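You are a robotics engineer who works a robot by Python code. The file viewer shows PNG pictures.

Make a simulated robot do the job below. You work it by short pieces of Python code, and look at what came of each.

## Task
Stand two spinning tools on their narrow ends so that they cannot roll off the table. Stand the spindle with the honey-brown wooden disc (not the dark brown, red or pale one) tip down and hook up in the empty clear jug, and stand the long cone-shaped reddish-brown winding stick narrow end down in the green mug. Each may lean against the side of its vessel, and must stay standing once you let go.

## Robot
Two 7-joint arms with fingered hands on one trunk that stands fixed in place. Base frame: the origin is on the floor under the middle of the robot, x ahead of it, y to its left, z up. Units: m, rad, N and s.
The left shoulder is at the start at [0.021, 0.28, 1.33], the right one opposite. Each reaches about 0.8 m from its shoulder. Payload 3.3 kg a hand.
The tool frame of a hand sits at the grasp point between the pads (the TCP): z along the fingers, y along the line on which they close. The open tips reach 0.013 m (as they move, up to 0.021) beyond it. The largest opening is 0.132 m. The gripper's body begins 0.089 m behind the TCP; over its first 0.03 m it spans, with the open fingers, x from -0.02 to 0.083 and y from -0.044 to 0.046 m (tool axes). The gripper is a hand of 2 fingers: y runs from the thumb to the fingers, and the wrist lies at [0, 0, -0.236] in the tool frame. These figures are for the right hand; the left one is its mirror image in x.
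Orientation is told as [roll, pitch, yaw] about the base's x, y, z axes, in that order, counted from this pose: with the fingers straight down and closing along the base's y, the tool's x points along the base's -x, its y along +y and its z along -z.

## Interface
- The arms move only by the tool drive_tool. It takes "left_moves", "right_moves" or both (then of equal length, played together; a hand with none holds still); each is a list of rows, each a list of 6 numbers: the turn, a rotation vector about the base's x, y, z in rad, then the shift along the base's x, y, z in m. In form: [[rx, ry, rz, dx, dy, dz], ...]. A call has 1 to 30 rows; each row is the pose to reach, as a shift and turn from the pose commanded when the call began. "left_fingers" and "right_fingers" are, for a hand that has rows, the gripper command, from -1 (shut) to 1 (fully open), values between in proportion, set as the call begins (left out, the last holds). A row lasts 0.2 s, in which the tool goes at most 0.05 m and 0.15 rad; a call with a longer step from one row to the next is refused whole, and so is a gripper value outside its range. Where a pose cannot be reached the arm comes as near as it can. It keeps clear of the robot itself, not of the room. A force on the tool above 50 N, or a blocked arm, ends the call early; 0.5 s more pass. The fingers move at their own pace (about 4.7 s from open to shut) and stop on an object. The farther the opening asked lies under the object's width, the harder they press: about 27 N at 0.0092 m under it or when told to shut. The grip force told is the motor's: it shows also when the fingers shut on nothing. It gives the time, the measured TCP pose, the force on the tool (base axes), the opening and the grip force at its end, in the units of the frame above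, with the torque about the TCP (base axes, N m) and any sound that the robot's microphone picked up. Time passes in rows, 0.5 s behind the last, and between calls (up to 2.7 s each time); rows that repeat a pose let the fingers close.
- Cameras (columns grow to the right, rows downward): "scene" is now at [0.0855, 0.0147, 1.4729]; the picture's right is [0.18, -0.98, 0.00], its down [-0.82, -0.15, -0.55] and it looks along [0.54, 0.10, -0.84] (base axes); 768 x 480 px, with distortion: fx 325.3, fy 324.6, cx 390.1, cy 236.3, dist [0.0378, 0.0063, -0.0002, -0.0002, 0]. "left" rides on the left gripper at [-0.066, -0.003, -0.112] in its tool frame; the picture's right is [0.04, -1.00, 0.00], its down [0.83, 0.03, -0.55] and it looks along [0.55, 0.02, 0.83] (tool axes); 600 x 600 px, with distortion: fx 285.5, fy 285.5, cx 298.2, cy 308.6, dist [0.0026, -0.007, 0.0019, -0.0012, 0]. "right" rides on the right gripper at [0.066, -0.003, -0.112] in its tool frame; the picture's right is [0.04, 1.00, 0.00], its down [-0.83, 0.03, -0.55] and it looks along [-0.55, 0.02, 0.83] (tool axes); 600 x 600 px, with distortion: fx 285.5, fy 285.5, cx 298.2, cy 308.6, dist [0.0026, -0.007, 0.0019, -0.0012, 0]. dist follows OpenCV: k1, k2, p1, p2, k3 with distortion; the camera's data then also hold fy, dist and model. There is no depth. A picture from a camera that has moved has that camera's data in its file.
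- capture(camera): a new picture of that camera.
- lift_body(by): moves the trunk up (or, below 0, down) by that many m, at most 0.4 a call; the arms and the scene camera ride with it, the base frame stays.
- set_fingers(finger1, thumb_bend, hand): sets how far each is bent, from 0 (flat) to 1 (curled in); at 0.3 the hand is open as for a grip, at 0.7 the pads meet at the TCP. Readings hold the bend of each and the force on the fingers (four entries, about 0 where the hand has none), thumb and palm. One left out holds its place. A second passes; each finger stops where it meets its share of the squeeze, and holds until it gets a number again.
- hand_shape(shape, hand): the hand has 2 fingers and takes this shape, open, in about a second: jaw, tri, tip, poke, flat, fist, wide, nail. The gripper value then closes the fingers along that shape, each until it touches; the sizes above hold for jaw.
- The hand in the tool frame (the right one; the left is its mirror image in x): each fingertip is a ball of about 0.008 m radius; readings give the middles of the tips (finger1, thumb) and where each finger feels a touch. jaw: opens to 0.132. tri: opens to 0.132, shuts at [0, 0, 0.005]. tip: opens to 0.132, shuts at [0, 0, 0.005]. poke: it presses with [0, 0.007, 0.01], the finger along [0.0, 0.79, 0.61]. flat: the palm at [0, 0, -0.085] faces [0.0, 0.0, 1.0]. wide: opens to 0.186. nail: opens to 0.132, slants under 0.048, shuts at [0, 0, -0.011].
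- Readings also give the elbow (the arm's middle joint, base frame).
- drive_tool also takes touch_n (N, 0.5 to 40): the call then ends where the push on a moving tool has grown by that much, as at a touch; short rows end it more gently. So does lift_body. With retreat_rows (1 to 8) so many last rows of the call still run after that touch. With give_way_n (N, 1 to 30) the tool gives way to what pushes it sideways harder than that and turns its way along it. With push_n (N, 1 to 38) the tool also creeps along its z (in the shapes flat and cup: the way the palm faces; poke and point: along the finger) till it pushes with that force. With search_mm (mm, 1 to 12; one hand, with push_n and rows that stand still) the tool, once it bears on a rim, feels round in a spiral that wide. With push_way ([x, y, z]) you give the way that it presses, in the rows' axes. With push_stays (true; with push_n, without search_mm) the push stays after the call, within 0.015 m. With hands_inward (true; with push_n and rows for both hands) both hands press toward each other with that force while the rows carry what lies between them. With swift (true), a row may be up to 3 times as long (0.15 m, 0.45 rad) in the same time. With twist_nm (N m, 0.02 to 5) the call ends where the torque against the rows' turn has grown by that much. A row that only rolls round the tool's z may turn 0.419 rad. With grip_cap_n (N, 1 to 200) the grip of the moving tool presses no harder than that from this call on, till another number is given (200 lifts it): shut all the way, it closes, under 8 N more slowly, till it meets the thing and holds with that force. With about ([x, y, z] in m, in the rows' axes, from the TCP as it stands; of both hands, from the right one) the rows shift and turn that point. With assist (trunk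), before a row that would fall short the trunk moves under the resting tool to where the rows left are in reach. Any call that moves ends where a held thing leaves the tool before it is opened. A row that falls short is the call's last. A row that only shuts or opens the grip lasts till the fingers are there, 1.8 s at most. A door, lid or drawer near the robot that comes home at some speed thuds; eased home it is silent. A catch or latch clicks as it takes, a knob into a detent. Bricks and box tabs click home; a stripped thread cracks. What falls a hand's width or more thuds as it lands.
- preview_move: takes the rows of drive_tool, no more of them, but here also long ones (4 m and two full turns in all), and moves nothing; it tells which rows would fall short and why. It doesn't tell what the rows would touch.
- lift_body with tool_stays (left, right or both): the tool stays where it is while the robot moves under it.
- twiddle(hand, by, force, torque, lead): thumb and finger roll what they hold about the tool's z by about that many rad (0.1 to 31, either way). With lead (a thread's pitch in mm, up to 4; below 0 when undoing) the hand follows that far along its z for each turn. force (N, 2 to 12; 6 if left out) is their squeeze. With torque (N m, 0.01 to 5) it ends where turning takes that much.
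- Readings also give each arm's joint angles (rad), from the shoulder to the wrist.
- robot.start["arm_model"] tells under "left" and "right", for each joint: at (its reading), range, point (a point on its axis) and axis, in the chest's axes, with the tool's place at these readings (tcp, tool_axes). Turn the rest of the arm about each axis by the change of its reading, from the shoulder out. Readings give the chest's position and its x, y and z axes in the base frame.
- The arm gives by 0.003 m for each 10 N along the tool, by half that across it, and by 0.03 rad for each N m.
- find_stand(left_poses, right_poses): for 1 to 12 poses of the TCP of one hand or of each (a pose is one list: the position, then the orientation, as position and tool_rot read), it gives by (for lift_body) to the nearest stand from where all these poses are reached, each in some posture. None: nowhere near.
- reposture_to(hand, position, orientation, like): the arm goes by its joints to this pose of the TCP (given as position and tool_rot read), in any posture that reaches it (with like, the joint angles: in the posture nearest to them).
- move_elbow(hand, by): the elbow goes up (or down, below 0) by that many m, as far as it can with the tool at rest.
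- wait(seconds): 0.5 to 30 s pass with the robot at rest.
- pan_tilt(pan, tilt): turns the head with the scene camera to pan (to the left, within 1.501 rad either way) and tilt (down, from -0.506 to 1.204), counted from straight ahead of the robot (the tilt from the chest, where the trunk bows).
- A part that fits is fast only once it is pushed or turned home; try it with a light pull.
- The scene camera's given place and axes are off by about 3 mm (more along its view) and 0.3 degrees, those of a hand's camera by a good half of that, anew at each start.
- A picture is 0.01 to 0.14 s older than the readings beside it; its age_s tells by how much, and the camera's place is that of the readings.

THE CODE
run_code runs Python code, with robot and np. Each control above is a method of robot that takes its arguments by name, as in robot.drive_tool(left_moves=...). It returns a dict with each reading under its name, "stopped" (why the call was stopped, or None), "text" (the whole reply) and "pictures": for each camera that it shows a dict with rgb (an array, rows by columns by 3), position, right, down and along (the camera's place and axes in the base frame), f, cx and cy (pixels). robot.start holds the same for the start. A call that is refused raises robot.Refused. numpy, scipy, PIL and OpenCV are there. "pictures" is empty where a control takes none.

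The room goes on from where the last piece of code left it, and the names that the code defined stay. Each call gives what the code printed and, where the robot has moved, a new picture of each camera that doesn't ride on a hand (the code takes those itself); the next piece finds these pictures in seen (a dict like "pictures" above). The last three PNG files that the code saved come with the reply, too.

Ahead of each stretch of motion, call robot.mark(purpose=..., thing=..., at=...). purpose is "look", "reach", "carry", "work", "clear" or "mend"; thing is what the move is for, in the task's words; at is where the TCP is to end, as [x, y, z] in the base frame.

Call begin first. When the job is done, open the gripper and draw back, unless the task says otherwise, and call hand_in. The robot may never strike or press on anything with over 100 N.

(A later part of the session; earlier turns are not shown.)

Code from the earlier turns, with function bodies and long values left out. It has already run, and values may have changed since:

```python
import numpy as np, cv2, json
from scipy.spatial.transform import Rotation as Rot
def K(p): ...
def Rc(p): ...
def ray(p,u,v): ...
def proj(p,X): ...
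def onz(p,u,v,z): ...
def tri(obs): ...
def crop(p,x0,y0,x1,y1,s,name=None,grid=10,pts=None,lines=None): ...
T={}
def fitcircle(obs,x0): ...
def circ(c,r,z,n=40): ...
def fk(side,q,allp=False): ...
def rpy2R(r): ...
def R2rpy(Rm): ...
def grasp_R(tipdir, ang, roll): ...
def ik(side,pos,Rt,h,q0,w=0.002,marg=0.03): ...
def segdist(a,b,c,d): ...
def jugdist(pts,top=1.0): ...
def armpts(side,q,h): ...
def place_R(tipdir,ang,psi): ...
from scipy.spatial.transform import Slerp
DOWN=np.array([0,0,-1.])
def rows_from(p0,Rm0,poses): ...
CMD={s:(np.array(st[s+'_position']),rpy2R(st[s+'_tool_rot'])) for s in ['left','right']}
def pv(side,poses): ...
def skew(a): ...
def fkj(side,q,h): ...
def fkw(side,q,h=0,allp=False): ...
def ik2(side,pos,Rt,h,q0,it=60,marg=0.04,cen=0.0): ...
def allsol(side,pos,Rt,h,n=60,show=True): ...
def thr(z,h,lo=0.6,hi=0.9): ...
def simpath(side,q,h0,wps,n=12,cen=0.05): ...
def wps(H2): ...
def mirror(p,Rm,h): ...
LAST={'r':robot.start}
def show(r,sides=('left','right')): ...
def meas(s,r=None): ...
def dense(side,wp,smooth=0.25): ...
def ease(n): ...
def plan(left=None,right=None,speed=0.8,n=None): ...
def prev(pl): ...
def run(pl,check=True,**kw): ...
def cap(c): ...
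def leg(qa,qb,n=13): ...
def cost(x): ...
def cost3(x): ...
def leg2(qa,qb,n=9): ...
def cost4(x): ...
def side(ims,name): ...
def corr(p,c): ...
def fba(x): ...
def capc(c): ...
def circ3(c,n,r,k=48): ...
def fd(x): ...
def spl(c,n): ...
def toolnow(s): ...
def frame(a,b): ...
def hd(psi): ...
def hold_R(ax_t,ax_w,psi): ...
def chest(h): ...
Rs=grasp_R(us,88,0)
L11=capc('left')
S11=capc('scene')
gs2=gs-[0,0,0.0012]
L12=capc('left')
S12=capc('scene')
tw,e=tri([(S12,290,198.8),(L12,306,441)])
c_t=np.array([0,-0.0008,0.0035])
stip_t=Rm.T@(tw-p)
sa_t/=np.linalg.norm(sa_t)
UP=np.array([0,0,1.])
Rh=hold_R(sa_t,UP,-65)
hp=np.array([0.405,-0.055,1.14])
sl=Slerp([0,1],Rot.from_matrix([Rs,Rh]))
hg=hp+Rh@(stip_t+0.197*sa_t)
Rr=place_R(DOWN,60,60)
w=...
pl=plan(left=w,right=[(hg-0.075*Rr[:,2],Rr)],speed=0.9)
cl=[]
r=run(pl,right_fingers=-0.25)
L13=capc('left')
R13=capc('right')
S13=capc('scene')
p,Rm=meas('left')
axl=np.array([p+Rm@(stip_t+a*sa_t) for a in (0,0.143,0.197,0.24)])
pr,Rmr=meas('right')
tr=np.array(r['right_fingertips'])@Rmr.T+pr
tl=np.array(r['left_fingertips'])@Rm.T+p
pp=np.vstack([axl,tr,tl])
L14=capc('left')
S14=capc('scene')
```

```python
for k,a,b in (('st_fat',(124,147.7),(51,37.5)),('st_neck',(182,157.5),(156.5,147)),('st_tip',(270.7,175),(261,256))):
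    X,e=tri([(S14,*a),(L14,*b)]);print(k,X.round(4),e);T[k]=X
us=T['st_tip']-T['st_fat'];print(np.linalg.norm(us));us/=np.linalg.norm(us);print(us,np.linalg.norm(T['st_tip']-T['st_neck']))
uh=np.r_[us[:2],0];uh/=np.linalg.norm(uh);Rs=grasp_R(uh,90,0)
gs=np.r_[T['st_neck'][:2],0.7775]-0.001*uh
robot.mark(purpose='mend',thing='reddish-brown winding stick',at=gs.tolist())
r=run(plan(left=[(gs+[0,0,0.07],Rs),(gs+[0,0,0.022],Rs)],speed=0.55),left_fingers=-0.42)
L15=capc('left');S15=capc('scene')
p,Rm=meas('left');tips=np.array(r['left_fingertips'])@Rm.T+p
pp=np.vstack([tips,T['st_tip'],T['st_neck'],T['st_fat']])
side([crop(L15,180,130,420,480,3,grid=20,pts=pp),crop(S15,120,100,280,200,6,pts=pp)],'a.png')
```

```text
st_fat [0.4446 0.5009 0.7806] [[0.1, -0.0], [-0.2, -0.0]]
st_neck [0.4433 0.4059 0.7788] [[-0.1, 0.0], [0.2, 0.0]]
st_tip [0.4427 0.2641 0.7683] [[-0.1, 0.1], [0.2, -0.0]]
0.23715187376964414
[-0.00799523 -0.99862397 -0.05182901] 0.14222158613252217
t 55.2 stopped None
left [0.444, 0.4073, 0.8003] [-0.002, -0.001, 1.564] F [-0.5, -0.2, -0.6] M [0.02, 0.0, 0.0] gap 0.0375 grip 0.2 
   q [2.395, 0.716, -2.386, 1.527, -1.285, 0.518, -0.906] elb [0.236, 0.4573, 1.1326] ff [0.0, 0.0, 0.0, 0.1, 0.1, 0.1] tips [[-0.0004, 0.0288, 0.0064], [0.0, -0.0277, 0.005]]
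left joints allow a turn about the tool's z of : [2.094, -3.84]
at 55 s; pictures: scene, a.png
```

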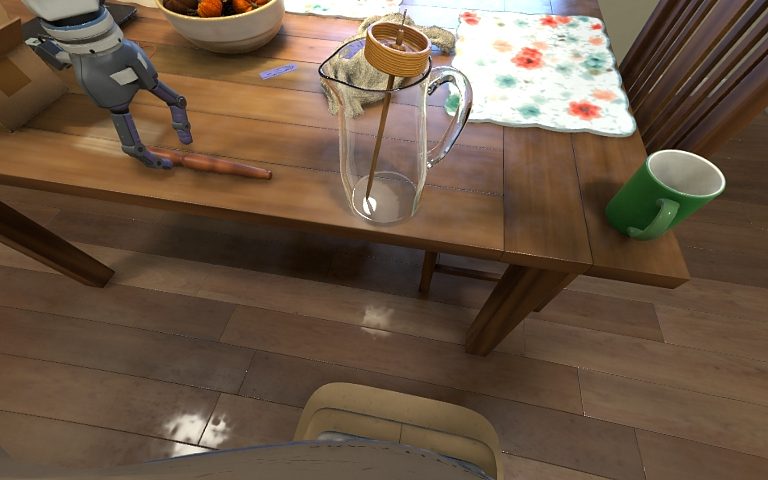

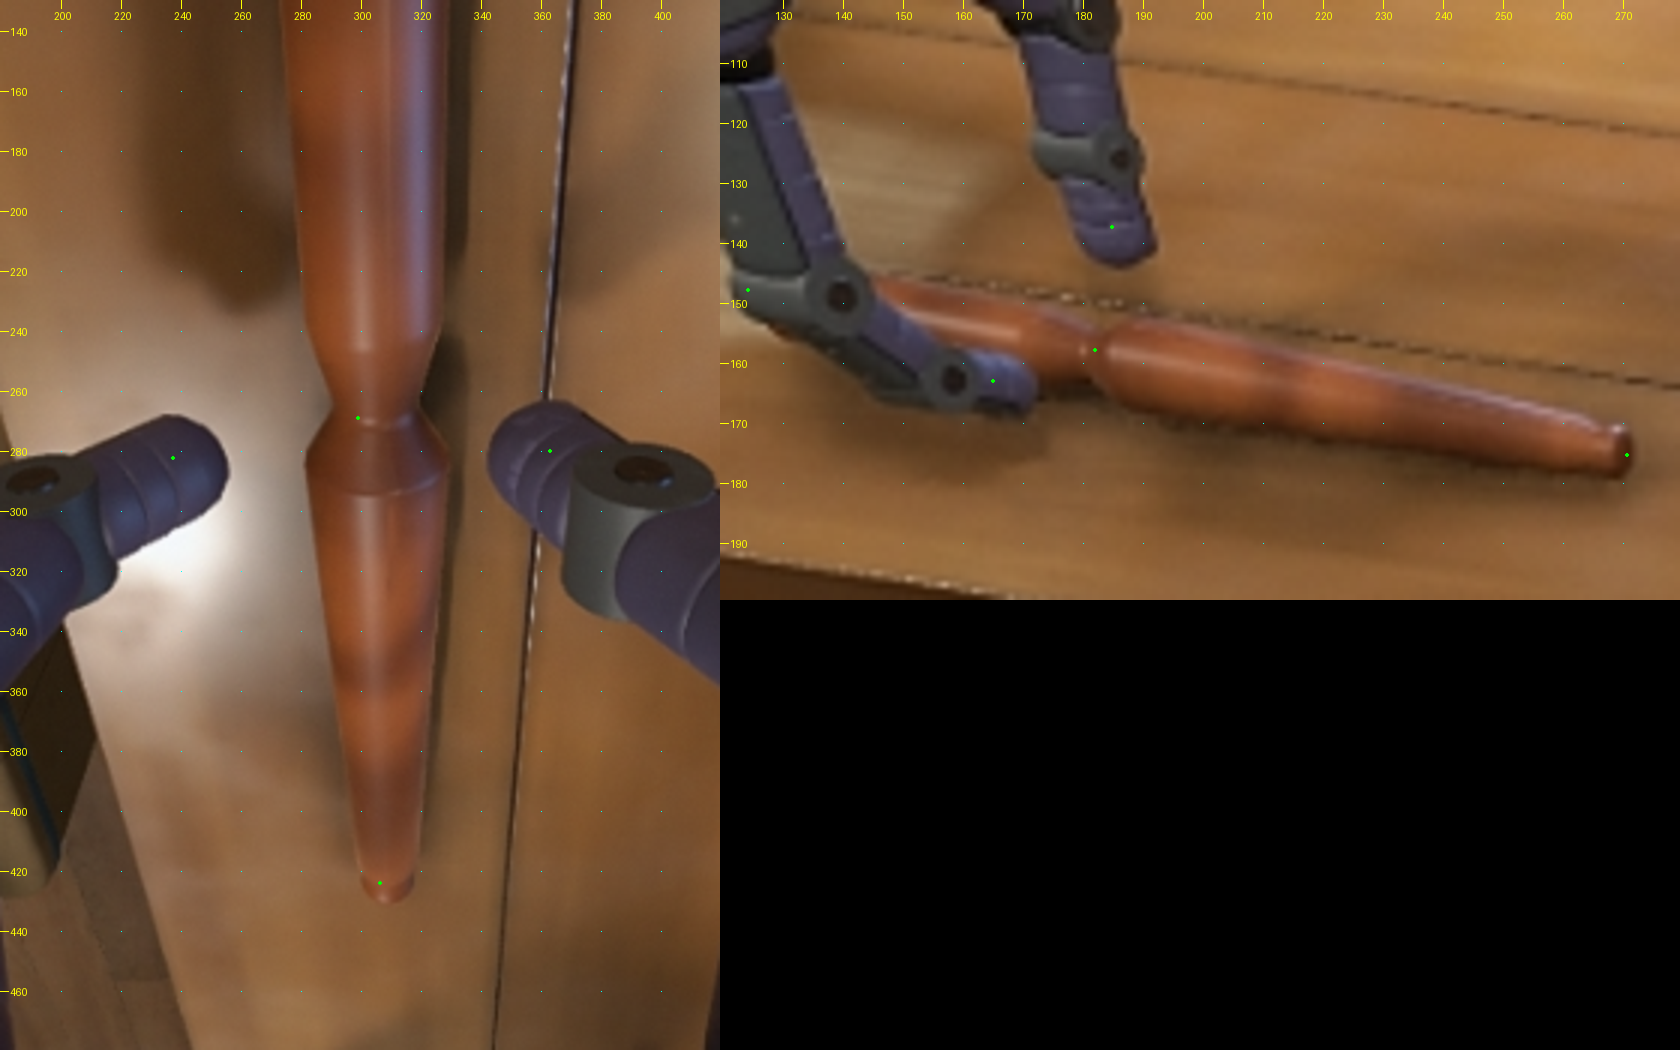

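```python
L15=capc('left');S15=capc('scene')
def avg(c,n=6):
    ps=[capc(c) for _ in range(n)];q=dict(ps[0]);q['rgb']=np.mean([a['rgb'] for a in ps],0).astype(np.uint8);return q
def ballring(pc,c,r=0.008):
    n=c-np.array(pc['position']);return circ3(c,n/np.linalg.norm(n),r)
S15=avg('scene')
crop(L15,205,240,395,330,8,'a.png',lines=[ballring(L15,t) for t in tips],pts=tips)
crop(S15,145,120,205,175,20,'b.png',grid=5,lines=[ballring(S15,t) for t in tips],pts=tips)
crop(S15,145,120,205,175,20,'c.png',grid=5)
print(proj(L15,tips),proj(S15,tips))
```

```text
[[237.08777291 282.27867111]
 [362.73125803 279.76156424]] [[165.03753584 162.93541355]
 [184.84955144 137.29059845]]
at 55 s; pictures: a.png, b.png, c.png
```

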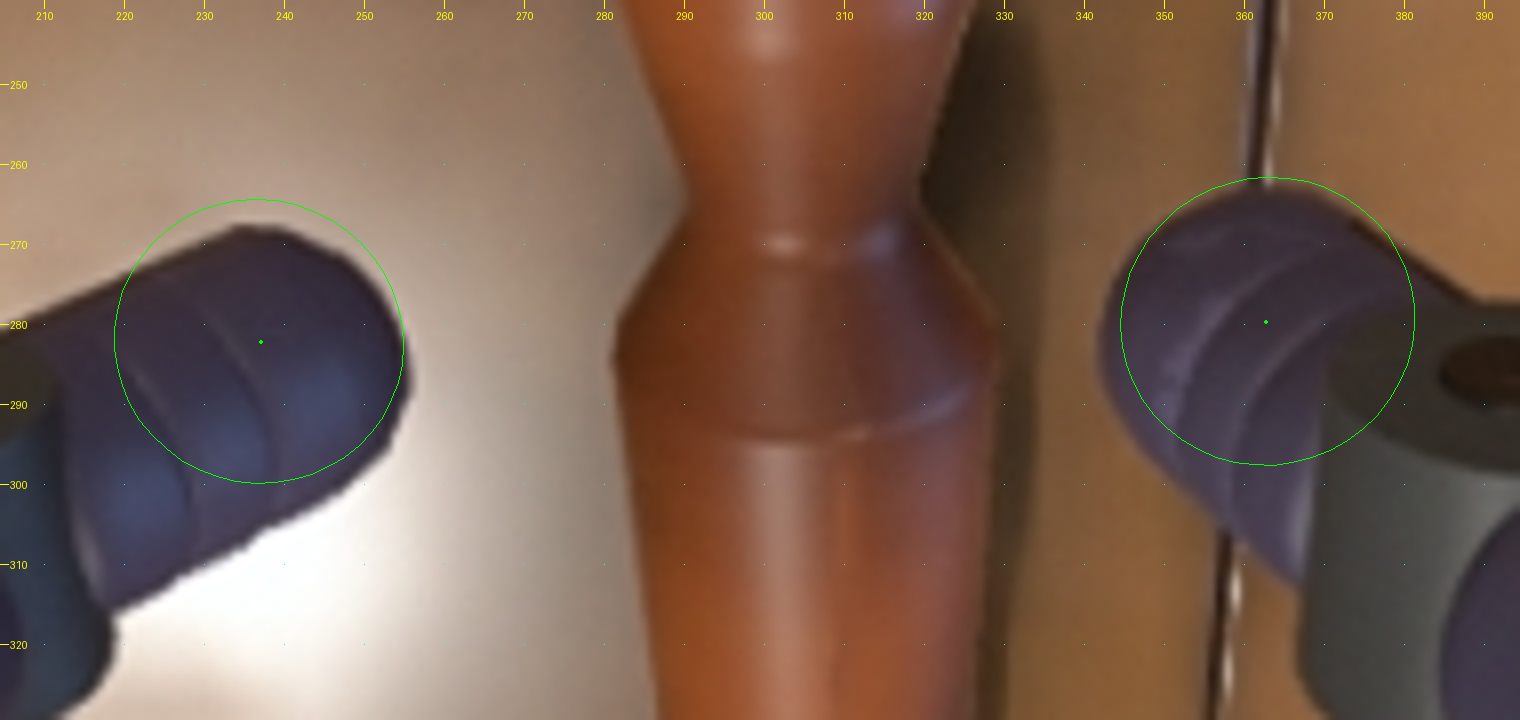

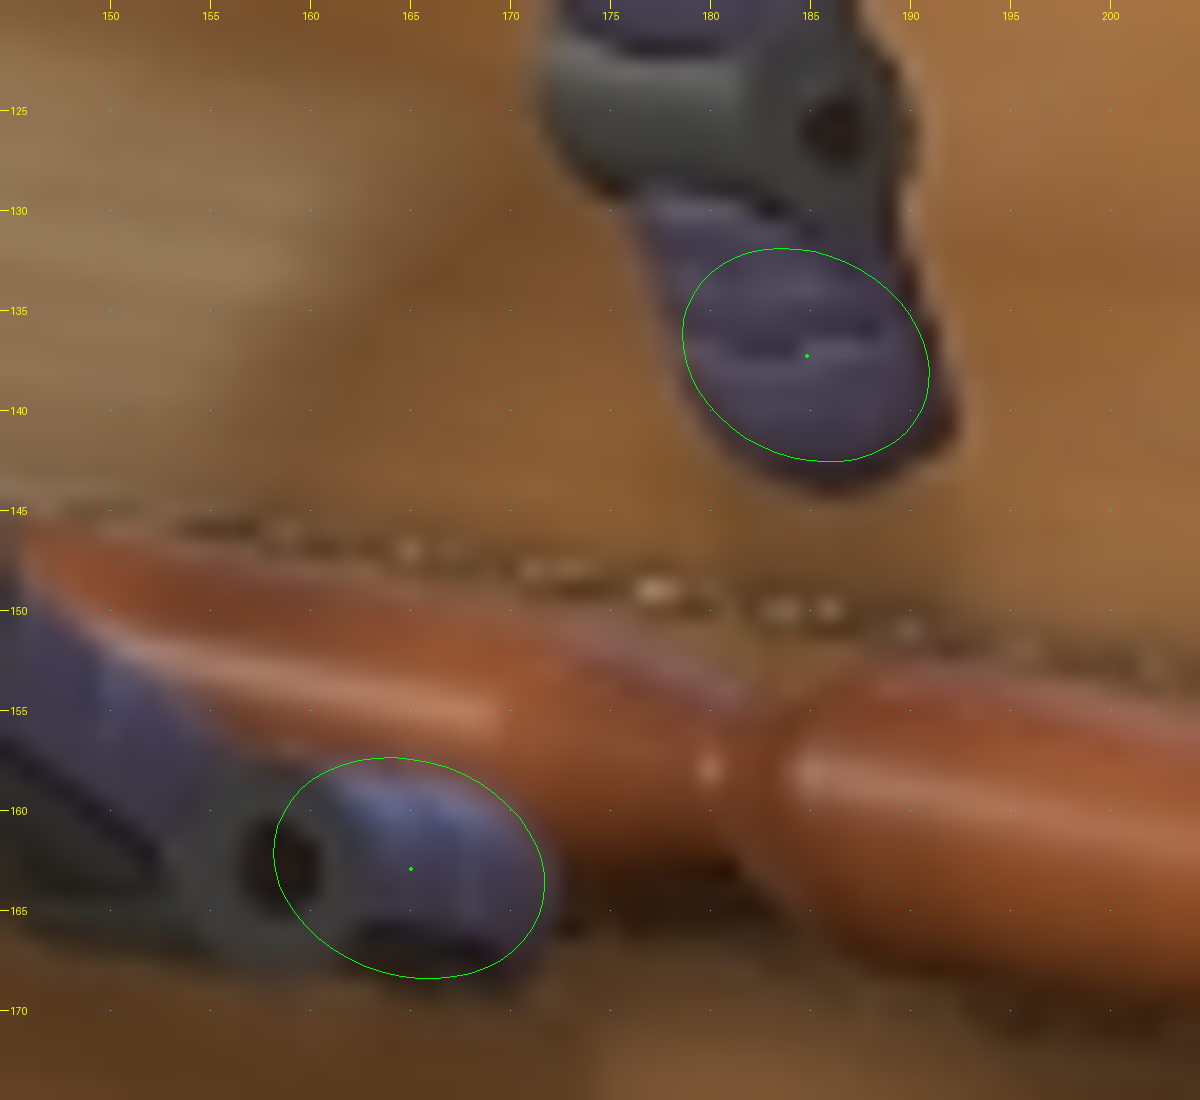

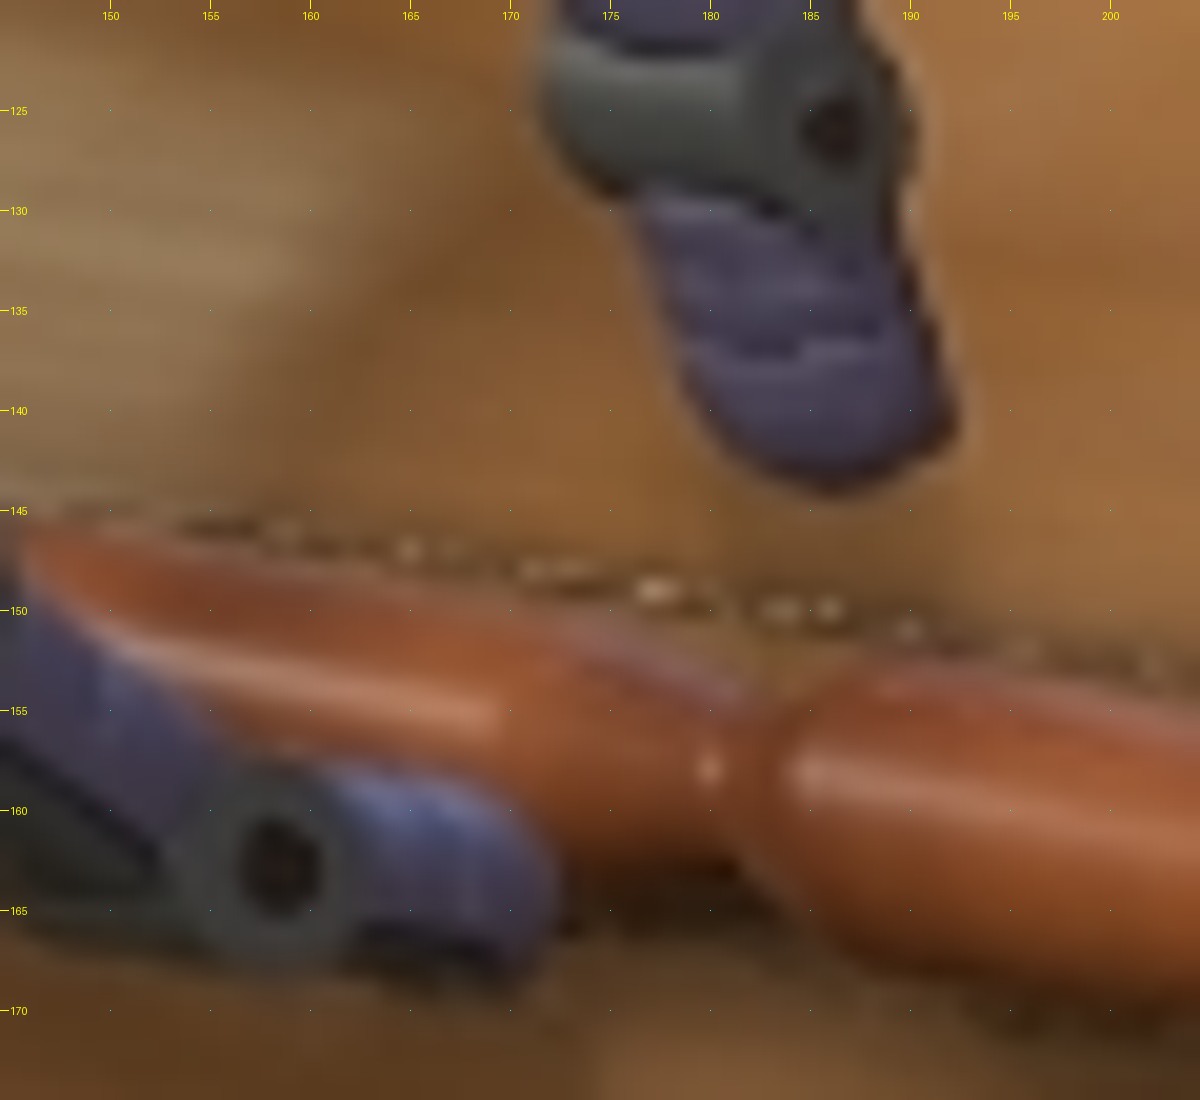

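```python
f1,e1=tri([(L15,237,285.7),(S15,165.5,163.2)]);f2,e2=tri([(L15,360.7,281.2),(S15,185.3,138.6)])
nk,e3=tri([(L15,305,263.8),(S15,182.3,158.8)]);sh,e4=tri([(L15,305.3,283),(S15,189.5,160.2)])
print(f1,e1,f2,e2,np.linalg.norm(f1-f2));print(nk,e3,sh,e4)
print('groove - tips',nk-(f1+f2)/2, 'reported tips mid',tips.mean(0),'cmd',CMD['left'][0])
# the same for the first grasp
g1,_=tri([(L11,236,286),(S11,207.5,194.8)]);g2_,_=tri([(L11,362,282),(S11,229.8,168.8)]);n1,e=tri([(L11,299,231),(S11,204.5,177.3)]);s1,e5=tri([(L11,300,256),(S11,211.5,178.8)])
print('first grasp',n1-(g1+g2_)/2,s1-(g1+g2_)/2,e,e5,(g1+g2_)/2)
```

```text
[0.41476782 0.40649741 0.79419445] [[-0.5, -0.3], [0.1, -0.1]] [0.47065301 0.4061509  0.7943064 ] [[-0.9, -0.5], [0.1, -0.2]] 0.05588636906302958
[0.44548489 0.40761104 0.77534677] [[-1.9, -1.1], [0.5, -0.5]] [0.44535099 0.39612293 0.77457941] [[-1.7, -1.0], [0.4, -0.5]]
groove - tips [ 0.00277448  0.00128688 -0.01890365] reported tips mid [0.44346281 0.40750936 0.79459911] cmd [0.44332162 0.40690491 0.7995    ]
first grasp [0.00375058 0.02423026 0.00075679] [0.00274487 0.01320428 0.00028568] [[-2.1, -1.1], [0.5, -0.4]] [[-0.9, -0.4], [0.2, -0.2]] [0.41220059 0.33173168 0.77282431]
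at 55 s; pictures: none, as the robot has not moved
```

```python
gs=CMD['left'][0]+[0.0028,0.0022,-0.0200]
robot.mark(purpose='mend',thing='reddish-brown winding stick',at=gs.tolist())
r=run(plan(left=[(gs,Rs)],speed=0.2),left_fingers=-0.52)
r=run({'left':[(gs,Rs)]*10},left_fingers=-1,grip_cap_n=7)
if min(r['left_finger forces'][0],r['left_finger forces'][4])<4: r=robot.wait(seconds=1.0);show(r,('left',))
print(r['left_bend'])
L16=capc('left');S16=capc('scene')
side([crop(L16,180,130,420,480,3,grid=20),crop(S16,120,100,280,200,6)],'a.png')
```

```text
t 56.4 stopped None
left [0.4456, 0.4094, 0.7798] [-0.002, -0.001, 1.564] F [0.3, 0.6, -0.1] M [0.02, 0.01, 0.0] gap 0.032 grip 0.1 
   q [2.347, 0.728, -2.384, 1.527, -1.248, 0.482, -0.897] elb [0.2375, 0.4586, 1.1196] ff [0.0, 0.1, 0.0, 0.0, 0.0, 0.0] tips [[-0.0001, 0.0228, 0.0038], [-0.0005, -0.0244, 0.0051]]
left joints allow a turn about the tool's z of : [2.094, -3.84]
t 59.6 stopped None
left [0.4457, 0.4094, 0.7798] [-0.004, -0.001, 1.564] F [0.6, 0.4, -0.4] M [0.01, 0.02, -0.02] gap 0.0127 grip 6.9 
   q [2.347, 0.73, -2.384, 1.529, -1.248, 0.482, -0.897] elb [0.2379, 0.4602, 1.1242] ff [5.9, 0.1, 0.0, 0.1, 6.0, 0.0] tips [[-0.0002, 0.0154, 0.005], [0.0002, -0.0115, 0.0042]]
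left_mean force : [0.04, -0.05, 0.01]
left_touch : [[-0.0004, 0.0096, 0.005], [0.0001, -0.0068, 0.0051]]
right_mean force : [0.05, -0.14, 0.09]
left joints allow a turn about the tool's z of : [2.094, -3.84]
[0.66, 0.67]
at 60 s; pictures: scene, a.png
```

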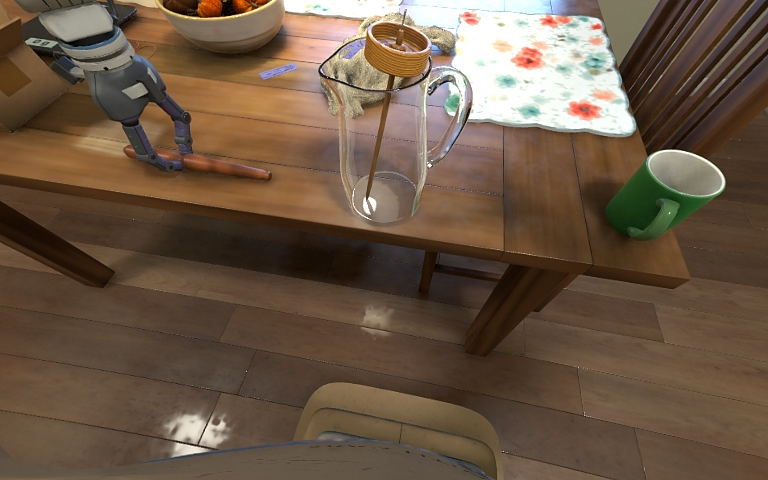

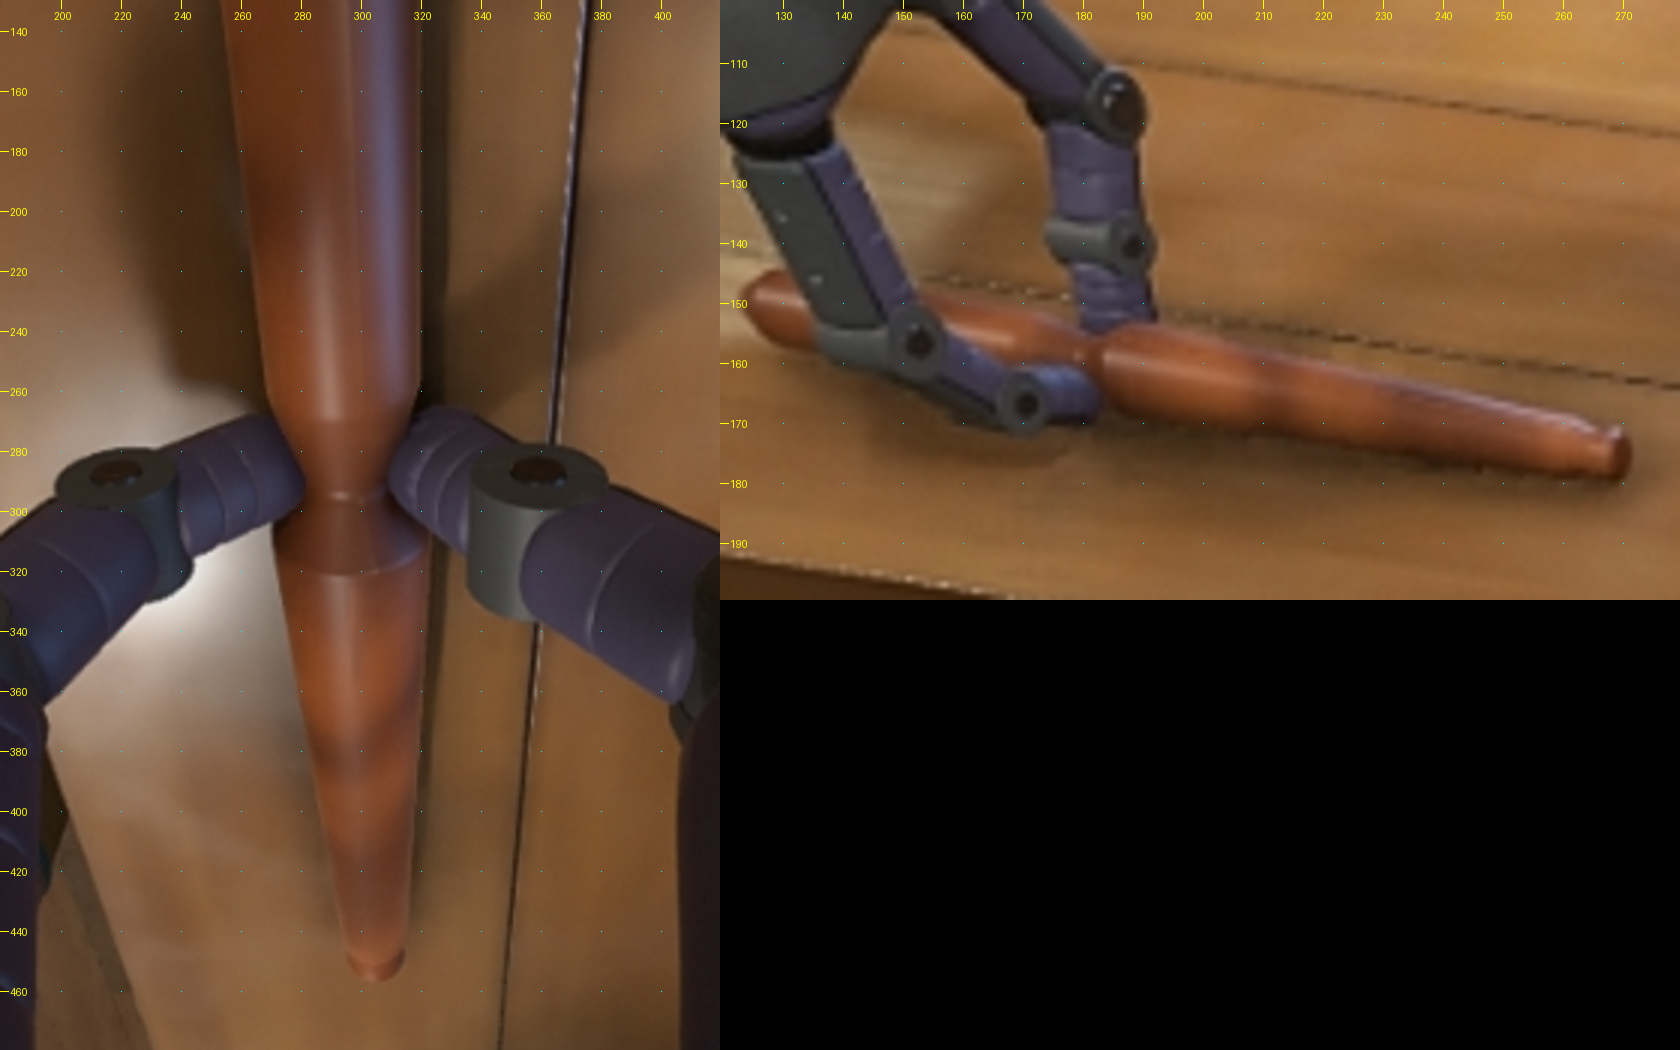

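```python
robot.mark(purpose='carry',thing='reddish-brown winding stick (to the right hand)',at=hp.tolist())
r=run({'left':[(gs+[0,0,d],Rs) for d in (0.002,0.006,0.012,0.019,0.026,0.03)]})
L17=capc('left');S17=capc('scene')
side([crop(L17,180,130,420,480,3,grid=20),crop(S17,110,90,280,200,6)],'a.png')
```

```text
t 61.2 stopped None
left [0.4472, 0.4098, 0.8083] [-0.004, -0.001, 1.564] F [-0.5, 1.0, -0.3] M [-0.03, 0.03, -0.02] gap 0.0127 grip 7.1 
   q [2.407, 0.703, -2.382, 1.494, -1.311, 0.539, -0.935] elb [0.2341, 0.4525, 1.1385] ff [5.8, 0.0, 0.0, 0.1, 6.0, 0.1] tips [[-0.0002, 0.0154, 0.005], [0.0002, -0.0115, 0.0042]]
left_touch : [[-0.0015, 0.009, 0.0061], [-0.0012, -0.0062, 0.0054]]
left joints allow a turn about the tool's z of : [2.094, -4.014]
at 61 s; pictures: scene, a.png
```

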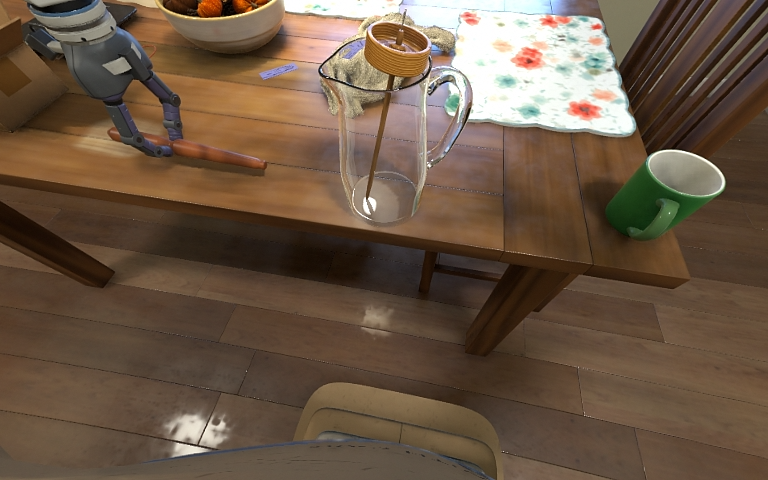

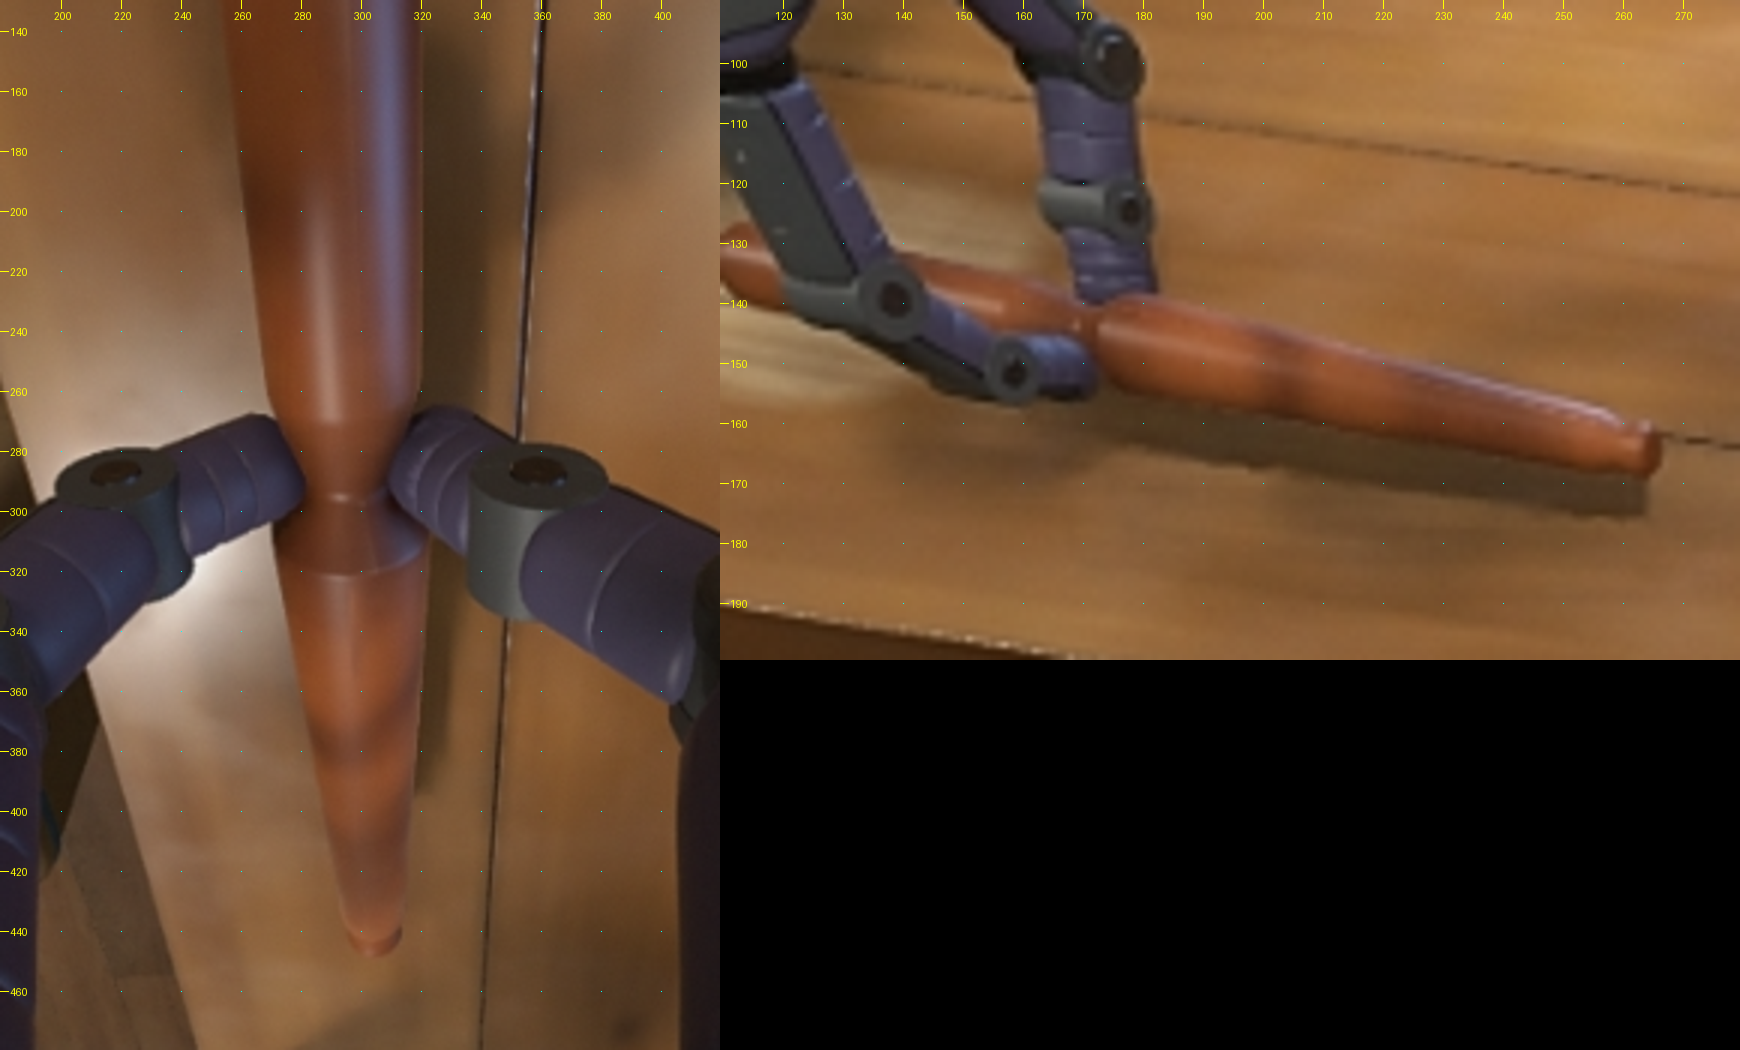

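```python
La=capc('left')
r=robot.wait(seconds=1.0);show(r,('left',))
Lb=capc('left');Sb=capc('scene')
side([crop(a,250,240,345,470,4,grid=10) for a in (L16,L17,La,Lb)],'a.png')
crop(Sb,100,90,280,200,8,'b.png')
```

```text
t 62.2 stopped None
left [0.4473, 0.4098, 0.8083] [-0.004, -0.001, 1.564] F [0.2, -0.4, -0.6] M [-0.02, -0.02, 0.03] gap 0.0127 grip 7.1 
   q [2.407, 0.703, -2.382, 1.494, -1.311, 0.539, -0.935] elb [0.2341, 0.4525, 1.1385] ff [5.9, 0.0, 0.1, 0.0, 5.9, 0.1] tips [[-0.0002, 0.0154, 0.005], [0.0002, -0.0115, 0.0042]]
left_mean force : [-0.03, 0.01, -0.7]
left_touch : [[-0.0007, 0.0091, 0.0044], [-0.002, -0.0054, 0.005]]
right_mean force : [-0.3, 0.19, -0.12]
at 62 s; pictures: scene, a.png, b.png
```

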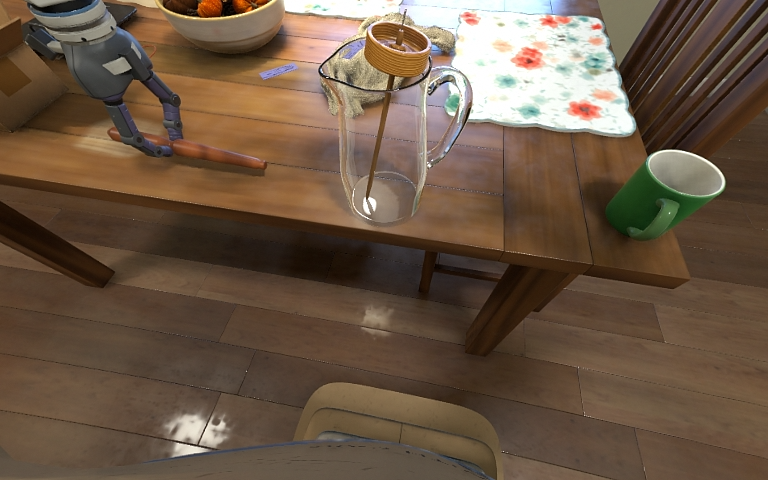

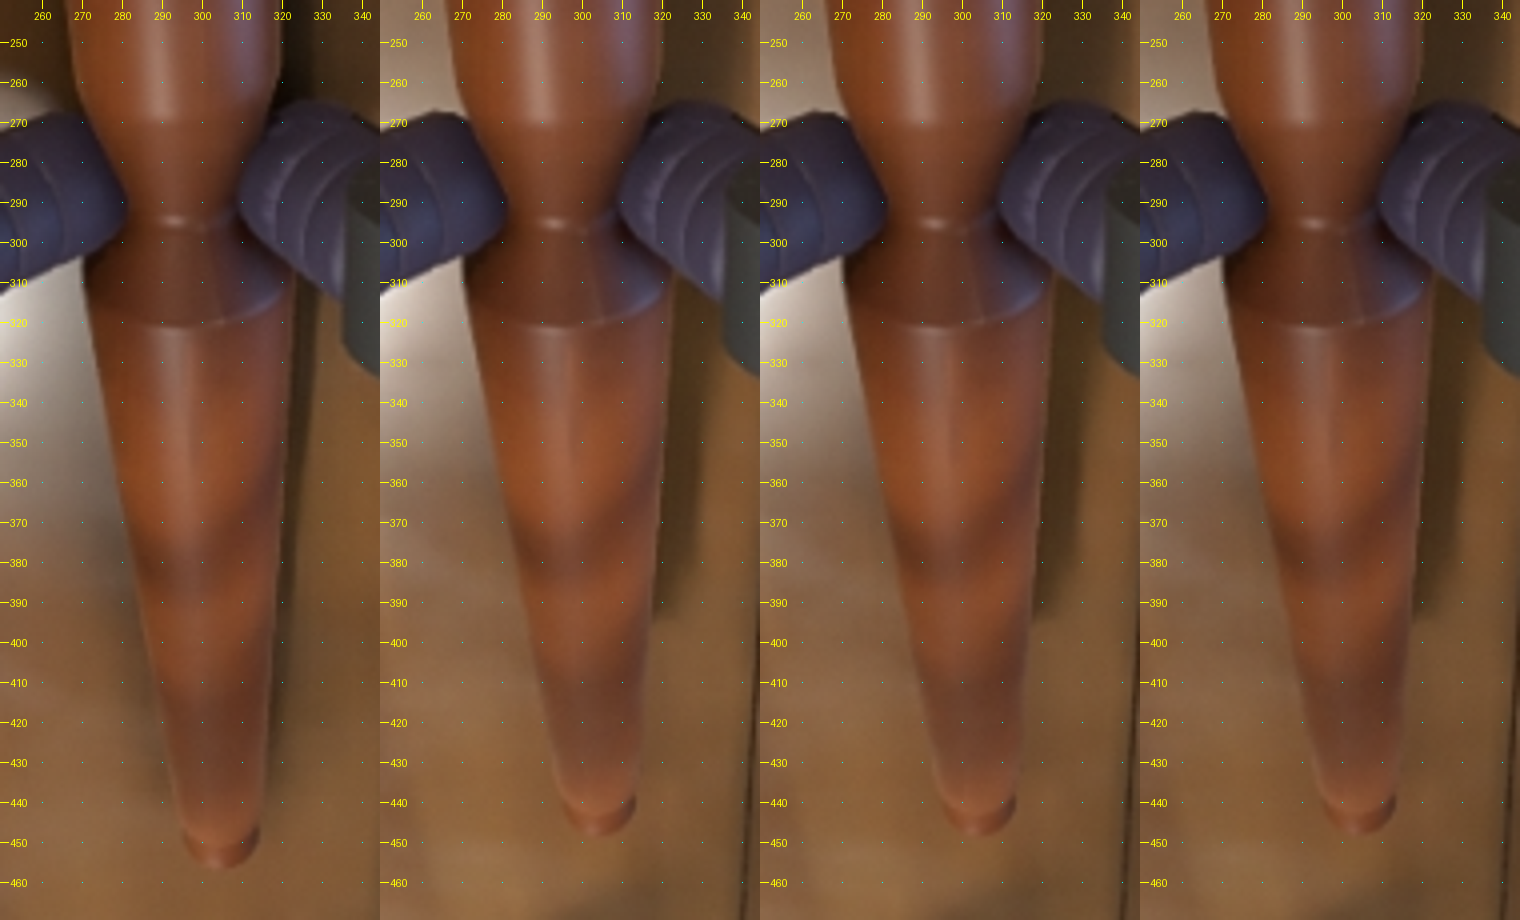

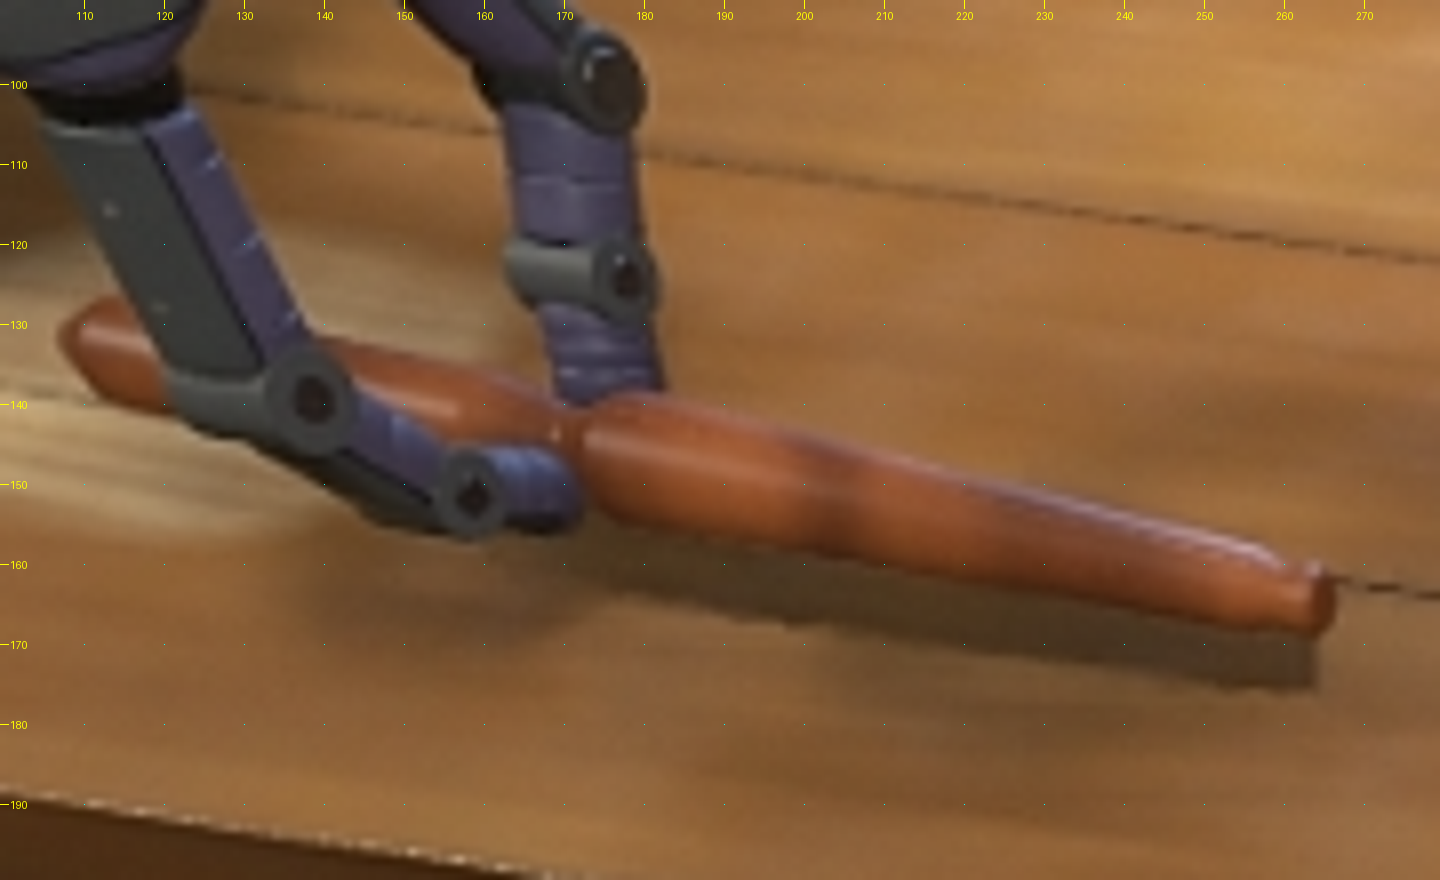

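```python
p,Rm=meas('left')
tw,e=tri([(Sb,265,164.8),(Lb,304,441.5)]);fw=tri([(Sb,170.5,144),(Lb,295,289)]);print(tw,e,fw)
c_t=np.array([0.001,0.002,0.005]);sa_t=Rm.T@(fw[0]-tw);print(np.linalg.norm(sa_t));sa_t/=np.linalg.norm(sa_t);print(sa_t,Rm.T@(fw[0]-p))
stip_t=c_t-0.1425*sa_t
Rh=hold_R(sa_t,UP,-62);hp=np.array([0.44,-0.055,1.165]);print(Rh[:,2])
sl=Slerp([0,1],Rot.from_matrix([Rs,Rh]))
hg=hp+Rh@(stip_t+0.2*sa_t);Rr=place_R(DOWN,65,58);print('handle point',hg)
w=[(np.array([0.45,0.385,0.90]),sl(0.2).as_matrix()),(np.array([0.44,0.27,1.17]),sl(0.72).as_matrix()),(np.array([0.425,0.09,1.225]),sl(0.94).as_matrix()),(hp,Rh)]
pl=plan(left=w,right=[(hg-0.06*Rr[:,2],Rr)],speed=0.8);print(len(pl['left']))
cl=[];q=np.array(LAST['r']['left_joint angles']);Q=[]
for p_,R_ in pl['left']:
    st_=np.array([p_+R_@(stip_t+a*sa_t) for a in np.linspace(0,0.24,9)]);hb=np.array([p_-a*R_[:,2] for a in np.linspace(0,0.24,9)]+[p_+R_@[-0.06,0,-0.11]])
    q,e=ik2('left',p_,R_,0,q,cen=0.05);Q.append(np.r_[q,e])
    cl.append((jugdist(st_,1.02),jugdist(hb,1.02)-0.055,st_[:,2].min()-0.76,jugdist(armpts('left',q,0),1.02)-0.06))
print(np.round(cl,3).T);print(np.round(Q,2)[::3])
if len(pl['left'])<=30: print(prev(pl))
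```

```text
[0.44264594 0.26580653 0.7904667 ] [[-0.1, 0.0], [0.1, 0.1]] (array([0.44343828, 0.40804223, 0.80585518]), [[0.1, -0.1], [-0.5, -0.3]])
0.14306791439546834
[-0.99430484  0.00079245 -0.10657044] [0.00178642 0.00385943 0.00242762]
[ 0.46679799 -0.87791934 -0.10657044]
handle point [ 0.44405064 -0.05835633  1.22097443]
28
[[0.129 0.127 0.124 0.123 0.122 0.121 0.12  0.12  0.119 0.119 0.119 0.118 0.117 0.116 0.115 0.112 0.107 0.096 0.08  0.061 0.048 0.049 0.049 0.042 0.035 0.058
  0.078 0.085]
 [0.216 0.211 0.205 0.2   0.196 0.19  0.183 0.174 0.164 0.155 0.145 0.136 0.13  0.127 0.127 0.131 0.134 0.134 0.131 0.128 0.13  0.136 0.137 0.131 0.118 0.108
  0.102 0.1  ]
 [0.033 0.042 0.058 0.072 0.087 0.101 0.116 0.131 0.146 0.161 0.175 0.19  0.205 0.22  0.235 0.25  0.265 0.278 0.288 0.296 0.303 0.309 0.309 0.302 0.288 0.273
  0.264 0.261]
 [0.199 0.202 0.2   0.195 0.191 0.185 0.18  0.174 0.169 0.167 0.166 0.167 0.17  0.175 0.18  0.187 0.192 0.191 0.186 0.176 0.168 0.16  0.15  0.138 0.123 0.107
  0.098 0.095]]
[[ 2.39  0.71 -2.36  1.48 -1.32  0.52 -0.97  0.  ]
 [ 2.54  0.84 -2.22  1.74 -1.36  0.35 -1.03  0.  ]
 [ 2.68  0.96 -2.08  1.95 -1.39  0.25 -1.15  0.  ]
 [ 2.76  1.05 -1.89  2.07 -1.4   0.22 -1.33  0.  ]
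 [ 2.75  1.13 -1.69  2.09 -1.36  0.23 -1.58  0.  ]
 [ 2.69  1.17 -1.5   2.02 -1.26  0.27 -1.89  0.  ]
 [ 2.57  1.14 -1.36  1.98 -1.08  0.29 -2.11  0.  ]
 [ 2.43  0.97 -1.27  1.98 -0.84  0.19 -2.26  0.  ]
 [ 2.28  0.71 -1.3   1.97 -0.65 -0.02 -2.42  0.  ]
 [ 2.21  0.54 -1.35  1.92 -0.55 -0.15 -2.53  0.  ]]
every row is in reach
left fingertips at the last pose, as now bent (base frame): [[0.455, -0.052, 1.164], [0.431, -0.064, 1.164]]
right fingertips at the last pose, as now bent (base frame): [[0.39, -0.085, 1.244], [0.446, -0.12, 1.244]]
at 62 s; pictures: scene
```

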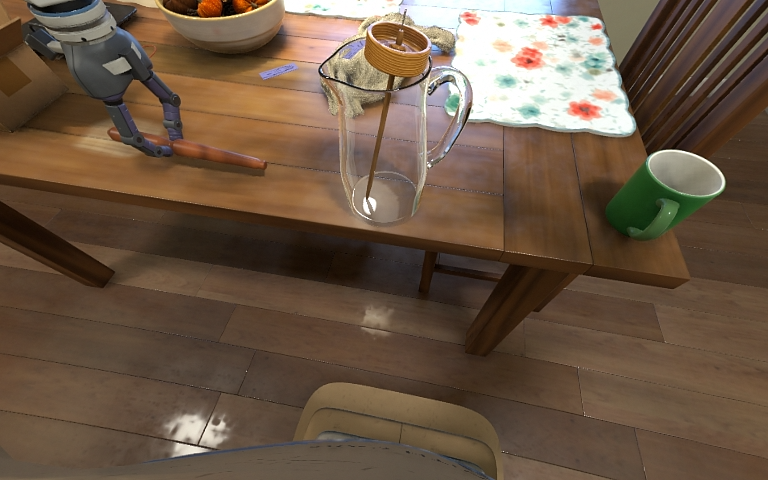

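```python
pl=plan(left=w,right=[(hg-0.06*Rr[:,2],Rr)],speed=0.8,n=30)
robot.mark(purpose='carry',thing='reddish-brown winding stick (to the right hand)',at=hp.tolist())
r=run(pl,right_fingers=-0.42)
L18=capc('left');R18=capc('right');S18=capc('scene')
p,Rm=meas('left');axl=np.array([p+Rm@(stip_t+a*sa_t) for a in (0,0.1425,0.2,0.238)]);print(axl)
pr,Rmr=meas('right');tr=np.array(r['right_fingertips'])@Rmr.T+pr;tl=np.array(r['left_fingertips'])@Rm.T+p
pp=np.vstack([axl,tr,tl])
crop(L18,180,0,520,480,3,'a.png',grid=20,pts=pp);crop(R18,180,120,480,380,4,'b.png',grid=20,pts=pp)
```

```text
t 69.3 stopped None
left [0.4398, -0.0542, 1.1646] [-0.045, -1.465, -1.036] F [-0.7, 0.3, 0.2] M [-0.01, 0.0, 0.01] gap 0.0102 grip 7.3 
   q [2.281, 0.543, -1.433, 1.929, -0.496, -0.143, -2.484] elb [0.2637, 0.4081, 1.1476] ff [6.4, 0.0, 0.1, 0.0, 6.3, 0.0] tips [[-0.0002, 0.0154, 0.005], [0.0005, -0.0129, 0.0049]]
right [0.4143, -0.107, 1.246] [-0.003, -1.136, 1.013] F [0.8, 0.1, 0.0] M [-0.02, 0.01, -0.01] gap 0.038 grip 0.0 
   q [2.588, 0.641, -1.211, 1.438, -1.25, 0.545, 0.415] elb [0.1913, -0.432, 1.1984] ff [0.1, 0.1, 0.0, 0.0, 0.0, 0.1] tips [[0.0, 0.0263, 0.0051], [-0.0003, -0.0289, 0.0051]]
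left_touch : [[-0.0018, 0.0087, 0.0061], [-0.0007, -0.0063, 0.0058]]
left joints allow a turn about the tool's z of : [0.524, -5.76]
right joints allow a turn about the tool's z of : [2.618, -3.665]
[[ 0.44322454 -0.05806388  1.0205709 ]
 [ 0.44384878 -0.05755594  1.16306863]
 [ 0.44410066 -0.05735097  1.22056771]
 [ 0.44426713 -0.05721552  1.25856711]]
at 69 s; pictures: scene, a.png, b.png
```

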